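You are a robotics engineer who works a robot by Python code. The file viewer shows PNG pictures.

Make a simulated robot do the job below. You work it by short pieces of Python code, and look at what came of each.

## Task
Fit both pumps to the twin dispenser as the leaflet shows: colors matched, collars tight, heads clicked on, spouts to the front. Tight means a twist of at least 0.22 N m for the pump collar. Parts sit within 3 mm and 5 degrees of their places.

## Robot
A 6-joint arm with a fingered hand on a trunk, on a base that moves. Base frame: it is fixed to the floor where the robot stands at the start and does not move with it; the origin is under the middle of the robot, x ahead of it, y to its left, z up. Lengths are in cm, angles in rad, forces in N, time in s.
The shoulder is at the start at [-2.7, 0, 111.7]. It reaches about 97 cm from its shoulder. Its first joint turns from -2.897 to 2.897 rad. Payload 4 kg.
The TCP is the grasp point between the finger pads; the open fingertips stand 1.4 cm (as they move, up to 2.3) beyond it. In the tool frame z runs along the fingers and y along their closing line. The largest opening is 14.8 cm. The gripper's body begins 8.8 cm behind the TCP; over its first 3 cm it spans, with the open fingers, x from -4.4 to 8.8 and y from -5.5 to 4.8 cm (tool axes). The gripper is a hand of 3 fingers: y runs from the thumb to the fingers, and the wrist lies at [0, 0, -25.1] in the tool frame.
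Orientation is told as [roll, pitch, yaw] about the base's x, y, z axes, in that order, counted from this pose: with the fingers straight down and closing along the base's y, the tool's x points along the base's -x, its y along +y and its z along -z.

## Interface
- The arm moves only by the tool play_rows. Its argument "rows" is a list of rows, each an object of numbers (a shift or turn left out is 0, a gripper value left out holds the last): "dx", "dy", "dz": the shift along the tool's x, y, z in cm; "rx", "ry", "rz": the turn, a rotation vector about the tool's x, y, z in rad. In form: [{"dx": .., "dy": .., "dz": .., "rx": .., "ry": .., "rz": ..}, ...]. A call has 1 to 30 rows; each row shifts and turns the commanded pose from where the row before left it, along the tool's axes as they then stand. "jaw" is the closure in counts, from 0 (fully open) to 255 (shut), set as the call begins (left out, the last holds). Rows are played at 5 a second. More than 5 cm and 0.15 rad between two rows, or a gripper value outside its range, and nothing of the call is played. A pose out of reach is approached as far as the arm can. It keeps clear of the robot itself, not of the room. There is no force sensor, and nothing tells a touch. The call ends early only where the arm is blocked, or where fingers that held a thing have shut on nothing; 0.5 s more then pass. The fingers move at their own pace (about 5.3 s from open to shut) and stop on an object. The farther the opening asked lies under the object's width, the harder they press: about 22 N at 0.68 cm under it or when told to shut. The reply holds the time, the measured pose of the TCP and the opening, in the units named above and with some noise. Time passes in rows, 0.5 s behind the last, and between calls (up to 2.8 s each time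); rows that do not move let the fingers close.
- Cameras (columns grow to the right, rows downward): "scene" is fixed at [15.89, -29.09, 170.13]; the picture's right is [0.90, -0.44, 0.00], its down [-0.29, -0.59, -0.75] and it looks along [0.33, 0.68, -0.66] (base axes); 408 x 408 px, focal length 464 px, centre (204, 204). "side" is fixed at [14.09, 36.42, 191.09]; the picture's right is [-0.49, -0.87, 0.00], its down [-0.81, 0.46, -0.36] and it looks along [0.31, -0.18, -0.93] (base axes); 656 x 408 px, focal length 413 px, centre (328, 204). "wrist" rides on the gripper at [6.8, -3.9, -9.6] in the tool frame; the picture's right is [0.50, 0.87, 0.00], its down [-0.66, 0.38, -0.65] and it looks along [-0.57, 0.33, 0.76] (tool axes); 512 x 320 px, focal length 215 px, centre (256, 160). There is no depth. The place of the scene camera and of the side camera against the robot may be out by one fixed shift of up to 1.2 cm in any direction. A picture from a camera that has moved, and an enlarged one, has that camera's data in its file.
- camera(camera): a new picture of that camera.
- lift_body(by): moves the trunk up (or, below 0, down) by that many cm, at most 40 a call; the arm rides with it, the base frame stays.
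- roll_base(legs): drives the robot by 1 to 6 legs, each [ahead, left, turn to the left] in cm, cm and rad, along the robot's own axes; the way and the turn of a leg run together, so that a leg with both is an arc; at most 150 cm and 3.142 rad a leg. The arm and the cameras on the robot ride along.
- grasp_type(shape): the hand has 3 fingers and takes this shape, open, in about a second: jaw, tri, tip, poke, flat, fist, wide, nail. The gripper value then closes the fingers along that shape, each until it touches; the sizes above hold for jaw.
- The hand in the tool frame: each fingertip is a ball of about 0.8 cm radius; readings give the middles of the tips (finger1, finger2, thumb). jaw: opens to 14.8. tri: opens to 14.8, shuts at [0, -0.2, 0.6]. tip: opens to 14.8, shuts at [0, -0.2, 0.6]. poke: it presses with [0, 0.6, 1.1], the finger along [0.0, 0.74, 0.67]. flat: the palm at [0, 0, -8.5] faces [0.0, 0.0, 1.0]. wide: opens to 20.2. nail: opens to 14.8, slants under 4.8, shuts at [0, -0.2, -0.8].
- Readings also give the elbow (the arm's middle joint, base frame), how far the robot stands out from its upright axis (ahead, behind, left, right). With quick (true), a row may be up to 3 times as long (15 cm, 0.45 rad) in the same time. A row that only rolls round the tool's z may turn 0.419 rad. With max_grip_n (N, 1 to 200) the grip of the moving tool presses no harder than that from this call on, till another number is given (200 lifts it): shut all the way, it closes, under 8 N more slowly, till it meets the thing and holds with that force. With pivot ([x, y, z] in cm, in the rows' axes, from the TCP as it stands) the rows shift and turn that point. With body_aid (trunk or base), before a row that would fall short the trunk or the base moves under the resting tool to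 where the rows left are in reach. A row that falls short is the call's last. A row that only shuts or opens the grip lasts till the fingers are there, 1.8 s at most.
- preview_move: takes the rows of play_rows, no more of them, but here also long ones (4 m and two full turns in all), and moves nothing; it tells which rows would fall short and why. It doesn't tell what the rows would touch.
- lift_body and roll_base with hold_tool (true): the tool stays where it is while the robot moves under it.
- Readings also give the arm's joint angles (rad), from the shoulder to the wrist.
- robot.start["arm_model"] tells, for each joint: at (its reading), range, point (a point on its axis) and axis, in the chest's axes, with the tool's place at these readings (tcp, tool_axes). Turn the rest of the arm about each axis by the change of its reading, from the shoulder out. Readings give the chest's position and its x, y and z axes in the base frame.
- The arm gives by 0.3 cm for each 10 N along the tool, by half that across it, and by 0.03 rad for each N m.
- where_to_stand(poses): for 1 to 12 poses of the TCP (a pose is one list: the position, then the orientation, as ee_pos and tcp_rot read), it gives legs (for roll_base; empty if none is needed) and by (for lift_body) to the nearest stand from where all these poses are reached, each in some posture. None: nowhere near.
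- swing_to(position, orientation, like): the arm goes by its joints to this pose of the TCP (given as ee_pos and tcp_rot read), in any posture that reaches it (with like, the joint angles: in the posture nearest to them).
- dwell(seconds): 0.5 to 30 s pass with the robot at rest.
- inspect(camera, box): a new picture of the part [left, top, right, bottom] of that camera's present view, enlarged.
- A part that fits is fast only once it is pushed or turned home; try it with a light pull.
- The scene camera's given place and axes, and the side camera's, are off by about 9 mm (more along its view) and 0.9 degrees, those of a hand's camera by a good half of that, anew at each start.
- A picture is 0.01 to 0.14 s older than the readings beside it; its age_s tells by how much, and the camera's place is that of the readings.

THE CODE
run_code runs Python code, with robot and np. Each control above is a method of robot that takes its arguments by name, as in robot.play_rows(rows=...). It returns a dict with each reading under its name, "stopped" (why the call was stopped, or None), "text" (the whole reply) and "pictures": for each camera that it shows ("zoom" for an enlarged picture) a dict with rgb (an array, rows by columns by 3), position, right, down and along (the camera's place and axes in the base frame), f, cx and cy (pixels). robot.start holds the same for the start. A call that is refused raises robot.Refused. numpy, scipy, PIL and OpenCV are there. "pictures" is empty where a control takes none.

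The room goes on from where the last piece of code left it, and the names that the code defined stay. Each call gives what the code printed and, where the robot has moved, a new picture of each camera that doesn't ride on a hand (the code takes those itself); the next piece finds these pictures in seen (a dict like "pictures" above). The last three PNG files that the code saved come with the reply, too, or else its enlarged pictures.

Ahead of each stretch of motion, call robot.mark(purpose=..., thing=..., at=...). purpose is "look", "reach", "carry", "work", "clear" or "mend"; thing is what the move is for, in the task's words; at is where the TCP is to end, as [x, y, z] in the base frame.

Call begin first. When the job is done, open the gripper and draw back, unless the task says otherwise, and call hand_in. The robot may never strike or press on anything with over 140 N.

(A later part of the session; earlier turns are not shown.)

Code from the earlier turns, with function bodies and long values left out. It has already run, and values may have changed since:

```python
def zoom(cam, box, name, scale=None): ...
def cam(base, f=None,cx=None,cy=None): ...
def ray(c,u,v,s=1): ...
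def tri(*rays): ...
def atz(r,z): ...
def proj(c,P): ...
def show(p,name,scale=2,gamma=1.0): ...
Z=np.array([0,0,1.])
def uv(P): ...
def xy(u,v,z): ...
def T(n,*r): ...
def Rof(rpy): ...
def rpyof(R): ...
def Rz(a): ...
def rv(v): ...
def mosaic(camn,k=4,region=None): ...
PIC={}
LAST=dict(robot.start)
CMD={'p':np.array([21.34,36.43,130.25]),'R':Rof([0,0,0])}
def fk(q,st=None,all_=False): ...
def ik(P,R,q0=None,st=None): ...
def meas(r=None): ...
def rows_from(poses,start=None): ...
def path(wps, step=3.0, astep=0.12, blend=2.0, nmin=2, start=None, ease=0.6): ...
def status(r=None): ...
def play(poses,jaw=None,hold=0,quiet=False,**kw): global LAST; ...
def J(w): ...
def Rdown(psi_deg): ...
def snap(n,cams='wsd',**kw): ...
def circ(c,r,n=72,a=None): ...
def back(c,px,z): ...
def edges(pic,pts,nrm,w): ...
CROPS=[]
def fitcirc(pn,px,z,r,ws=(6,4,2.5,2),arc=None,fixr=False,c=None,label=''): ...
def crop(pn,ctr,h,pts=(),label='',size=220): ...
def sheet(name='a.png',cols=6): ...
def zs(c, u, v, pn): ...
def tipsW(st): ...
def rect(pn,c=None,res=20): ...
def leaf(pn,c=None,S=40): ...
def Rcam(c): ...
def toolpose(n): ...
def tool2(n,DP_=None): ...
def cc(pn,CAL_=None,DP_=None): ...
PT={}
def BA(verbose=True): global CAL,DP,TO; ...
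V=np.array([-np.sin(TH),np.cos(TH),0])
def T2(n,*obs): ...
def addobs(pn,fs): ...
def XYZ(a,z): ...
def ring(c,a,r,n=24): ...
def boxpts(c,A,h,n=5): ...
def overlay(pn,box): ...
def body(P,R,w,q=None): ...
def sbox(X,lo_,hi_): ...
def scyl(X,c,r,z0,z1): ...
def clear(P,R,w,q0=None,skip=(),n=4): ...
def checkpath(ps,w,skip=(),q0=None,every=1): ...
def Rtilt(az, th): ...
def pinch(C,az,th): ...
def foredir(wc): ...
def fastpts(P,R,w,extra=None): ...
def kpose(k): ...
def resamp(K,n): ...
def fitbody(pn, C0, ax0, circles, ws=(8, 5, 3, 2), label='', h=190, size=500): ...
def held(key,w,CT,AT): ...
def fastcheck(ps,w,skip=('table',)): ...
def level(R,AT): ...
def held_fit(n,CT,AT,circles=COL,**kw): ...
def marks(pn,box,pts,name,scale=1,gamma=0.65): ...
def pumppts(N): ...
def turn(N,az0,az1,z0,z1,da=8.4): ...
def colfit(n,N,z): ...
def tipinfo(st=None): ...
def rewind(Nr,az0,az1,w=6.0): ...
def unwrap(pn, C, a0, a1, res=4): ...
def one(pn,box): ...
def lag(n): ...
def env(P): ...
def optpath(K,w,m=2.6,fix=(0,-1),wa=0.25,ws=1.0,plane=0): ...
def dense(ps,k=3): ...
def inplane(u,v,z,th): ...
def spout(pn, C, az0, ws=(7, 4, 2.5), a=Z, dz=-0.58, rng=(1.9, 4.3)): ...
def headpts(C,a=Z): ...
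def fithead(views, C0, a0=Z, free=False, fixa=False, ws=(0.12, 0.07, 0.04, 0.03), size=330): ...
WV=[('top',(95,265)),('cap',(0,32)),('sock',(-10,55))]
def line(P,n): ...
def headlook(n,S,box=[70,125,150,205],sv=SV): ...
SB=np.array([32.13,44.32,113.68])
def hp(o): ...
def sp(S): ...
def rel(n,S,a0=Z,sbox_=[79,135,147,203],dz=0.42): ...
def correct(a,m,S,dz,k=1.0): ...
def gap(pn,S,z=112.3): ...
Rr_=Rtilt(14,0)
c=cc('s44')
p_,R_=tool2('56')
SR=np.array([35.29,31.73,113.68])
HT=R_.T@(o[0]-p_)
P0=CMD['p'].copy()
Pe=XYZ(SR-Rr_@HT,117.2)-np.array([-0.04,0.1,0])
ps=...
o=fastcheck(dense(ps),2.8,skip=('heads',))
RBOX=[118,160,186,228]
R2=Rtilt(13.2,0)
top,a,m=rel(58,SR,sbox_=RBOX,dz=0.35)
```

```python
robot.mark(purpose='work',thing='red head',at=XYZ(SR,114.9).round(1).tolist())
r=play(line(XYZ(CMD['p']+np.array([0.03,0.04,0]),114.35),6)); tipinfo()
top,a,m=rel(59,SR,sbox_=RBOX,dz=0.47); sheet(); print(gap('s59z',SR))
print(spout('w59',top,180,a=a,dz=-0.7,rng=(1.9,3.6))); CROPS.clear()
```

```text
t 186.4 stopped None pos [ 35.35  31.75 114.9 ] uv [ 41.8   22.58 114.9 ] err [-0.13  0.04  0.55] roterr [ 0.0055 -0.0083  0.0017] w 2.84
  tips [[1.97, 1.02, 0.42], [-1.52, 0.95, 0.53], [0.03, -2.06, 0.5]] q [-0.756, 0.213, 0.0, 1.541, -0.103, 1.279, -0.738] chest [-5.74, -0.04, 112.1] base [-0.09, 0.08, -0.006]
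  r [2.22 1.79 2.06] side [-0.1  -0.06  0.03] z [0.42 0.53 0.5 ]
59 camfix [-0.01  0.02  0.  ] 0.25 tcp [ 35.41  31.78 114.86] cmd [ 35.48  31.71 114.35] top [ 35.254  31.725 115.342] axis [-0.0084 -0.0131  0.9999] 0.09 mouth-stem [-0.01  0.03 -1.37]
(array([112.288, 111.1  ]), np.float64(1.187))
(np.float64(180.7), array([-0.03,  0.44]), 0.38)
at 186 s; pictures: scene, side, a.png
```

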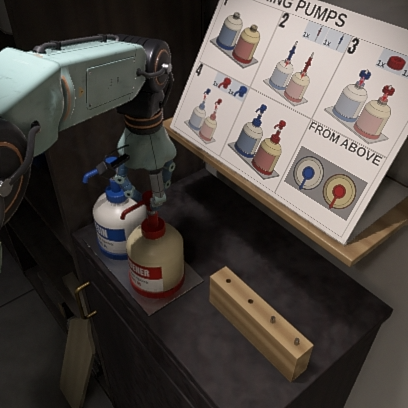

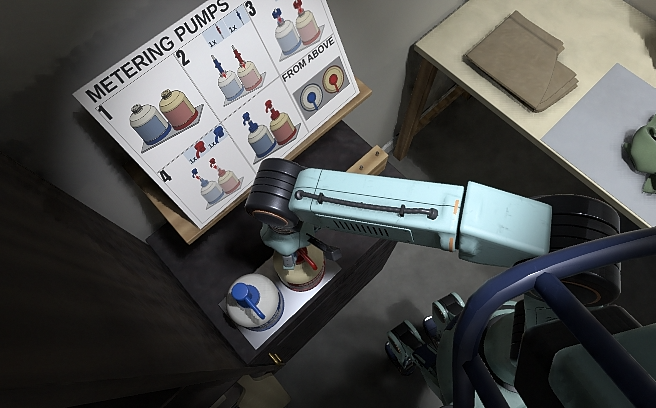

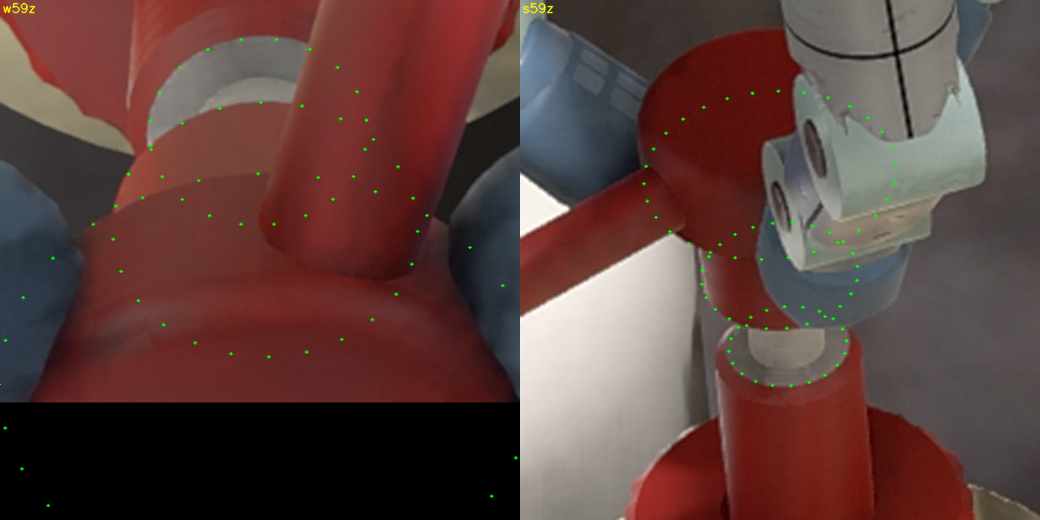

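```python
r=play(line(np.array([35.44,31.66,115.7]),3)); tipinfo()
top,a,m=rel(60,SR,sbox_=RBOX,dz=0.36); sheet(); print(gap('s60z',SR))
```

```text
t 187.3 stopped None pos [ 35.37  31.72 115.  ] uv [ 41.82  22.55 115.  ] err [-0.07  0.06 -0.7 ] roterr [ 0.0009 -0.0021  0.0047] w 2.8
  tips [[1.76, 1.14, 0.53], [-1.72, 1.07, 0.55], [0.03, -2.06, 0.5]] q [-0.756, 0.209, 0.0, 1.536, -0.101, 1.293, -0.74] chest [-5.75, 0.03, 112.09] base [-0.09, 0.08, -0.006]
  r [2.09 2.02 2.06] side [ 0.11 -0.07  0.03] z [0.53 0.55 0.5 ]
60 camfix [-0.04  0.02  0.  ] 0.2 tcp [ 35.4   31.74 115.04] cmd [ 35.44  31.66 115.7 ] top [ 35.263  31.735 115.38 ] axis [-0.0031 -0.006   1.    ] 0.09 mouth-stem [-0.02  0.02 -1.33]
(array([112.32, 111.1 ]), np.float64(1.22))
at 187 s; pictures: scene, side, a.png
```

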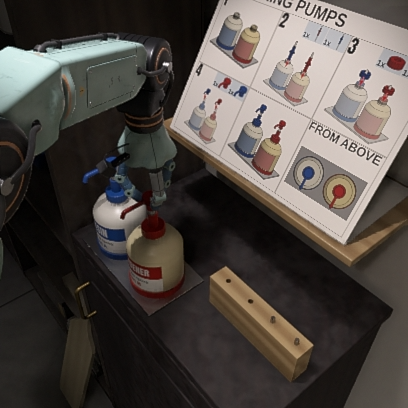

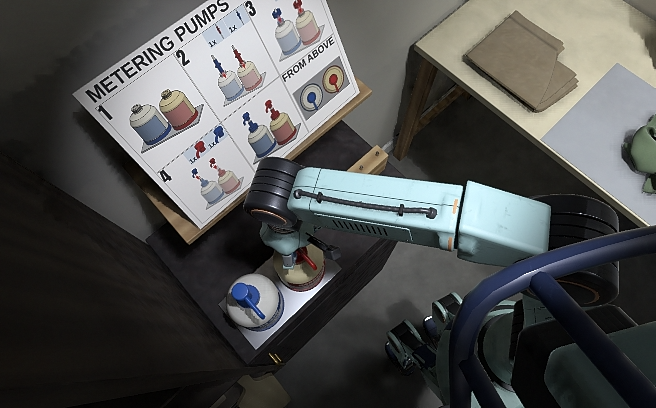

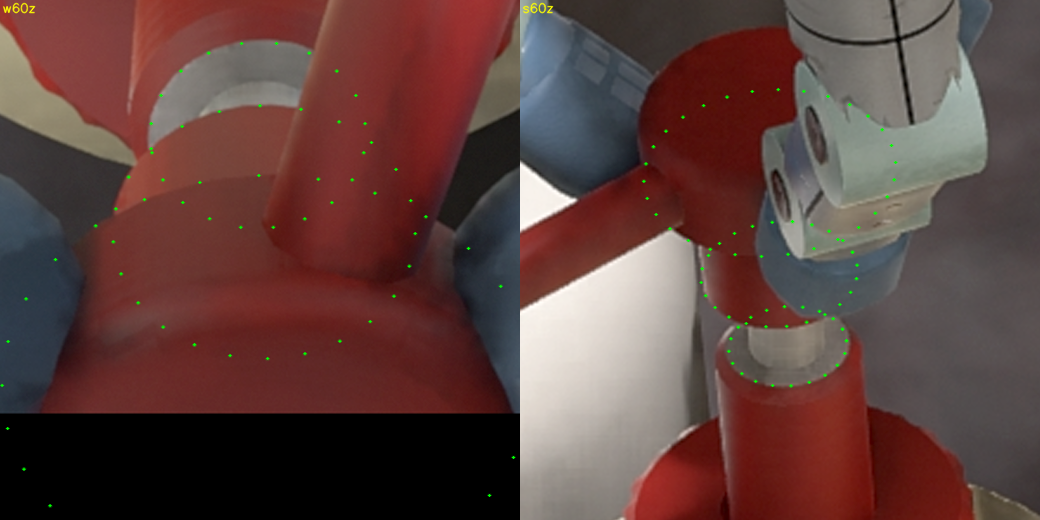

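```python
Pf=xy(38.5,16,128)
robot.mark(purpose='clear',thing='red head',at=Pf.round(1).tolist())
r=play(line(CMD['p']-0.3*Z,1),jaw=J(5.0),quiet=True)
ps=path([(XYZ(CMD['p'],121),CMD['R']),(Pf,CMD['R'])],step=2.6,blend=2.0); print(sorted(fastcheck(ps[2:],14.8))[:2])
r=play(ps,jaw=0)
snap(61)
one('d61b',[215,265,325,333]); one('d61r',[240,218,350,286]); one('s61b',[79,135,147,203]); one('s61r',RBOX)
print('blue',gap('s61b',SB),spout('d61b',XYZ(SB,115.35),180,dz=-0.7)); print('red',gap('s61r',SR),spout('d61r',XYZ(SR,115.35),180,dz=-0.7)); CROPS.clear()
one('s61a',[60,150,230,320]); one('d61a',[200,215,370,365])
pl=[np.array([PT[f] for f in ('plFR','plFL','plBR')])]
marks('s61a',(0,0,408,408),pl,'a.png',2,0.8); marks('d61a',(0,0,656,408),pl,'b.png',1.6,0.8)
show(np.vstack([unwrap(k,XYZ(PT[f],108.25),210,330,8) for f,ks in [('rneck',['s28','s61']),('bneck',['s40','s61'])] for k in ks]),'c.png',1.1)
```

```text
[(3.7, 'shelf', 0), (5.0, 'shelf', 1)]
t 190.1 stopped None pos [ 33.58  24.3  127.75] uv [ 38.34  15.76 127.75] err [-0.1  -0.27 -0.25] roterr [ 0.0028 -0.0042  0.0037] w 14.79
  tips [[7.2, 4.08, 0.52], [-7.11, 4.14, 0.67], [0.09, -8.16, 0.58]] q [-0.682, 0.033, 0.0, 1.4, -0.089, 1.597, -0.843] chest [-5.66, -0.01, 112.08] base [-0.09, 0.08, -0.006]
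blue (array([112.393, 111.135]), np.float64(1.258)) (np.float64(180.2), array([-0.1 ,  0.44]), 0.15)
red (array([112.33 , 111.105]), np.float64(1.225)) (np.float64(178.4), array([0.04, 0.46]), 0.25)
at 190 s; pictures: scene, side, a.png, b.png, c.png
```

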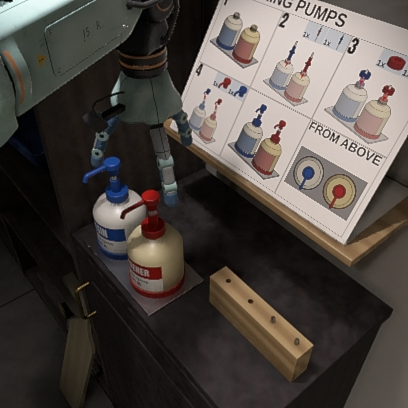

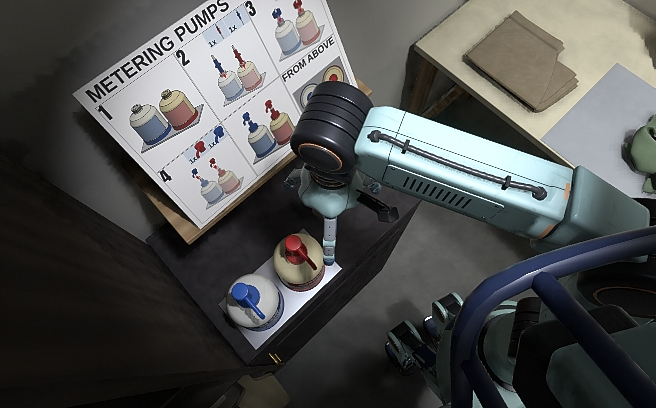

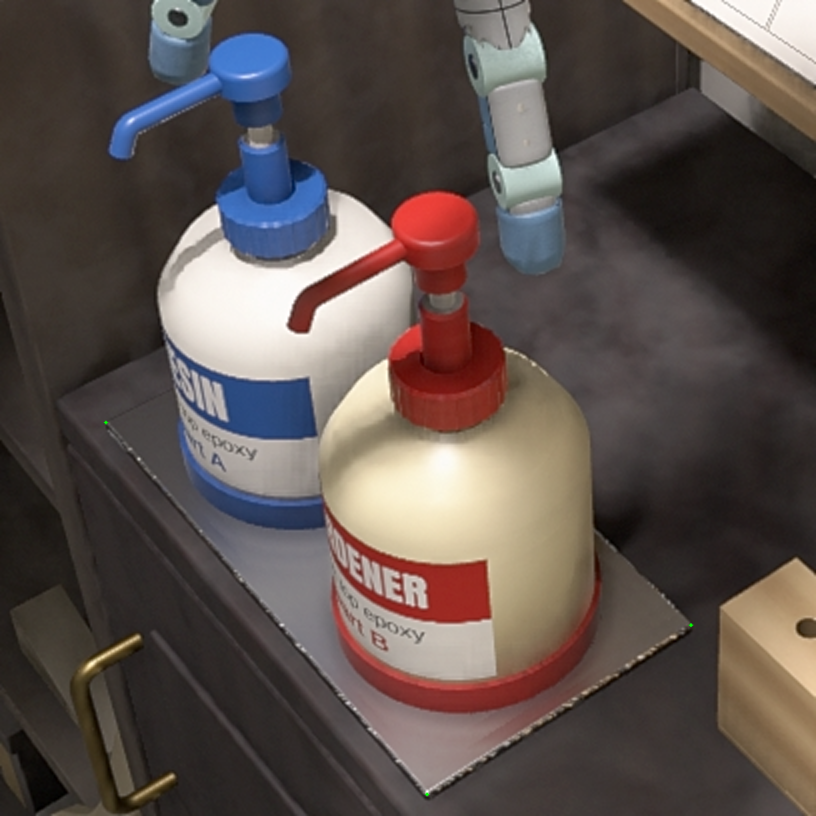

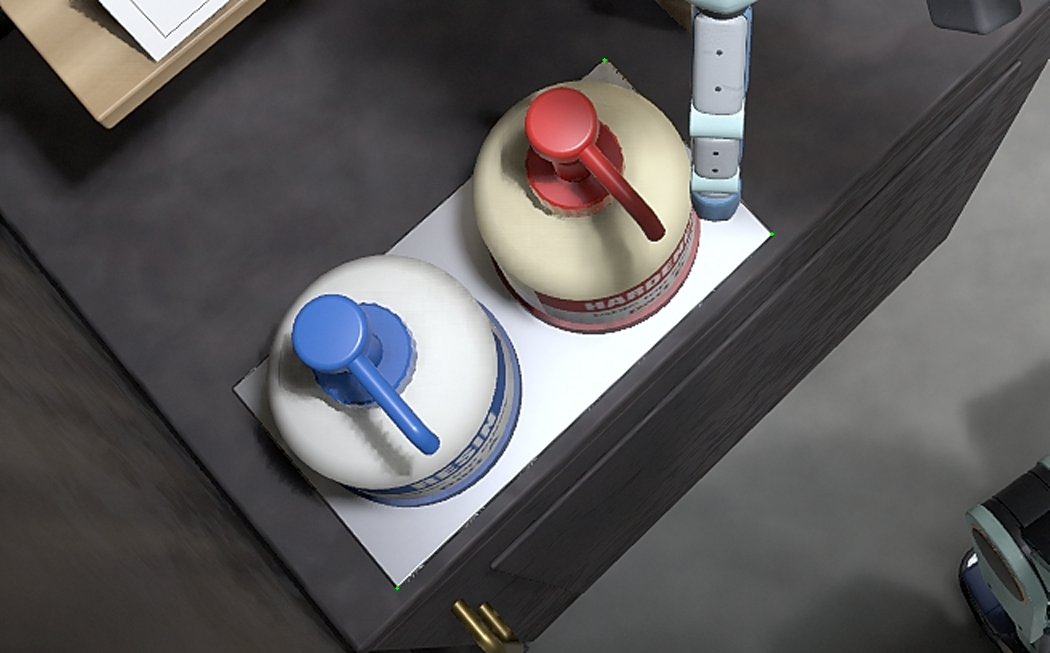

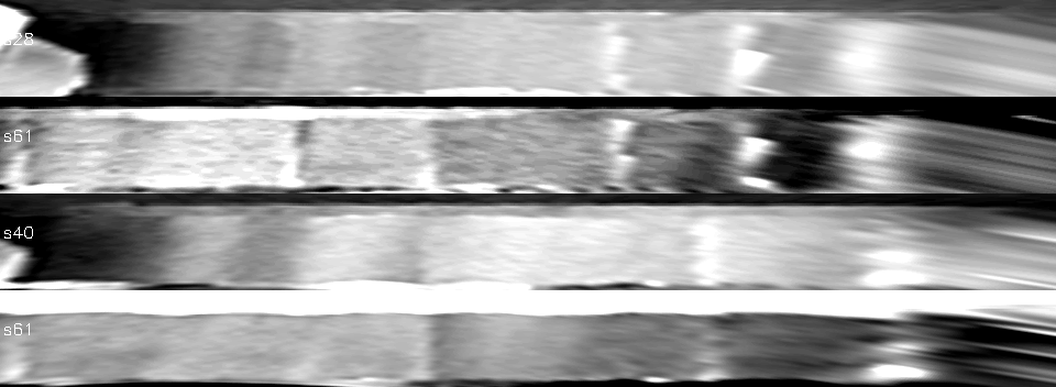

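```python
def edge_z(pn,S,r_,z,arc,w=5):
    c=cc(pn); d=c['position']-S; t=np.arctan2(d[1],d[0])+np.radians(np.linspace(*arc,15)); q=proj(c,circ(XYZ(S,z),r_,a=t)); up=proj(c,XYZ(S,z+1))-proj(c,XYZ(S,z)); k=np.linalg.norm(up); n=np.tile(up/k,(15,1)); E,g=edges(PIC[pn],q,n,w); return round(z+np.median(((E-q)*n).sum(1))/k,3)
for S,L in [(SB,['s52z','s53z','s54z','s61b','s61']),(SR,['s59z','s60z','s61r','s61'])]:
    for pn in L:
        print(pn,'mouth',edge_z(pn,S,1.0,112.33,(-25,5)),'cap top',edge_z(pn,S,1.45,115.33,(195,220)),'disc',edge_z(pn,S,0.79,111.1,(-18,18)))
        if pn!='s61': crop(pn,proj(cc(pn),XYZ(S,112.0)),45,[],size=330)
    if S is SB: pass
sheet('a.png',4)
c=cc('w61')
for nm,S in [('b',SB),('r',SR)]:
    q=proj(c,XYZ(S,112.5))/4; one('w61'+nm,[int(q[0]-43),int(q[1]-27),int(q[0]+43),int(q[1]+27)])
show(np.hstack([PIC['w61b']['rgb'],PIC['w61r']['rgb']]),'b.png',1.3,0.7)
```

```text
s52z mouth 112.341 cap top 115.292 disc 111.153
s53z mouth 112.352 cap top 115.299 disc 111.152
s54z mouth 112.369 cap top 115.312 disc 111.151
s61b mouth 112.39 cap top 115.362 disc 111.153
s61 mouth 112.388 cap top 115.364 disc 111.146
s59z mouth 112.29 cap top 115.245 disc 111.12
s60z mouth 112.319 cap top 115.272 disc 111.119
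s61r mouth 112.329 cap top 115.311 disc 111.123
s61 mouth 112.331 cap top 115.317 disc 111.127
at 190 s; pictures: a.png, b.png
```

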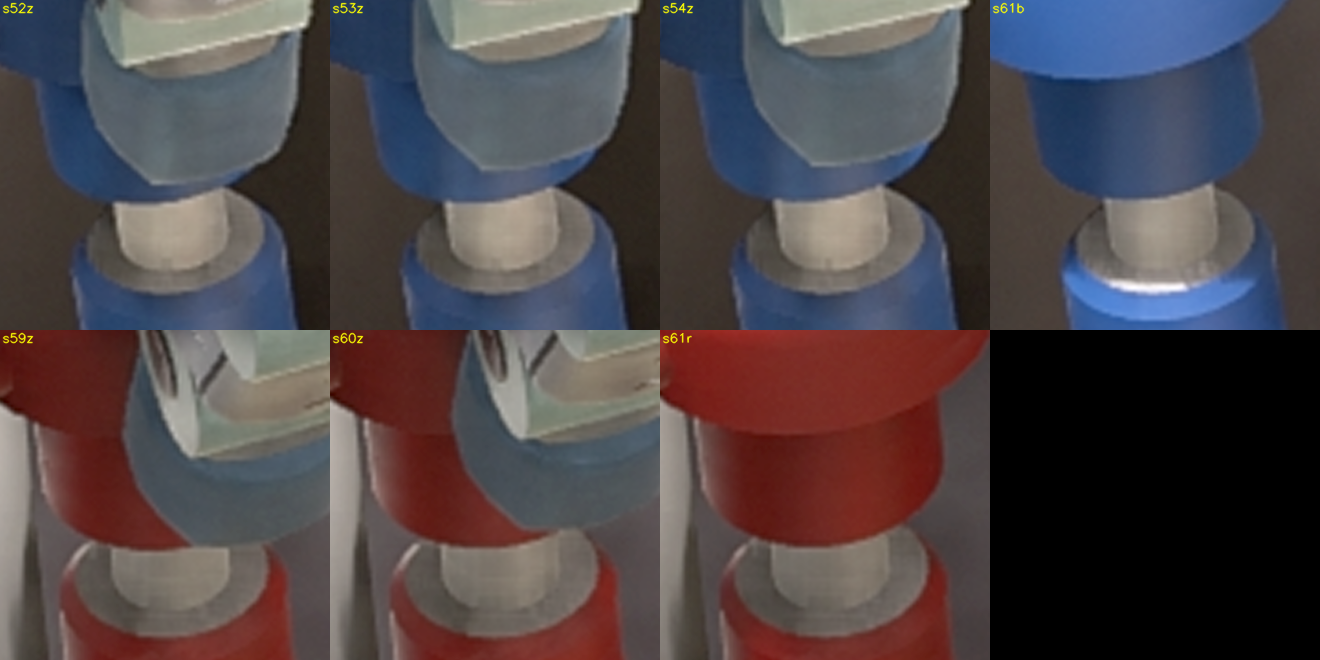

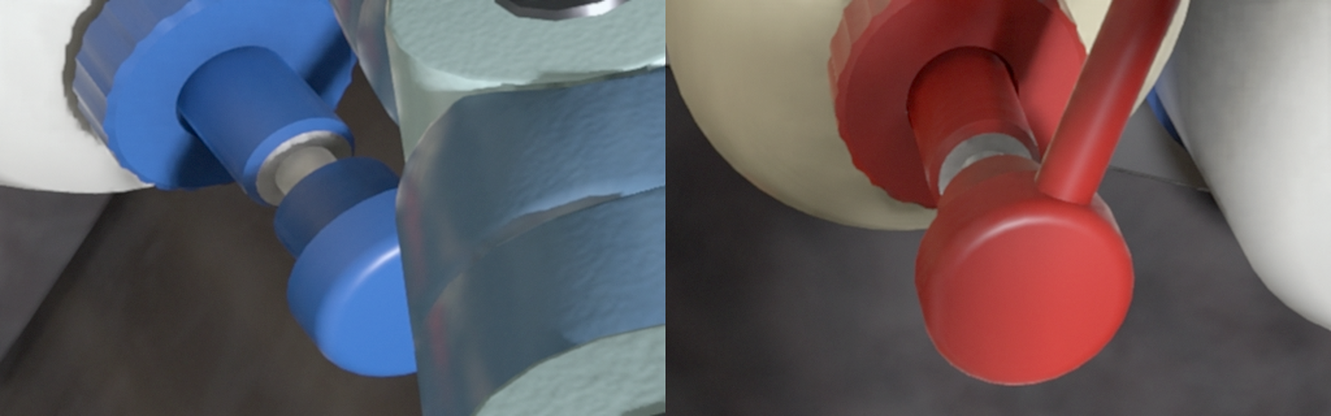

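Request:
hand_in()

```text
Handed in.
```

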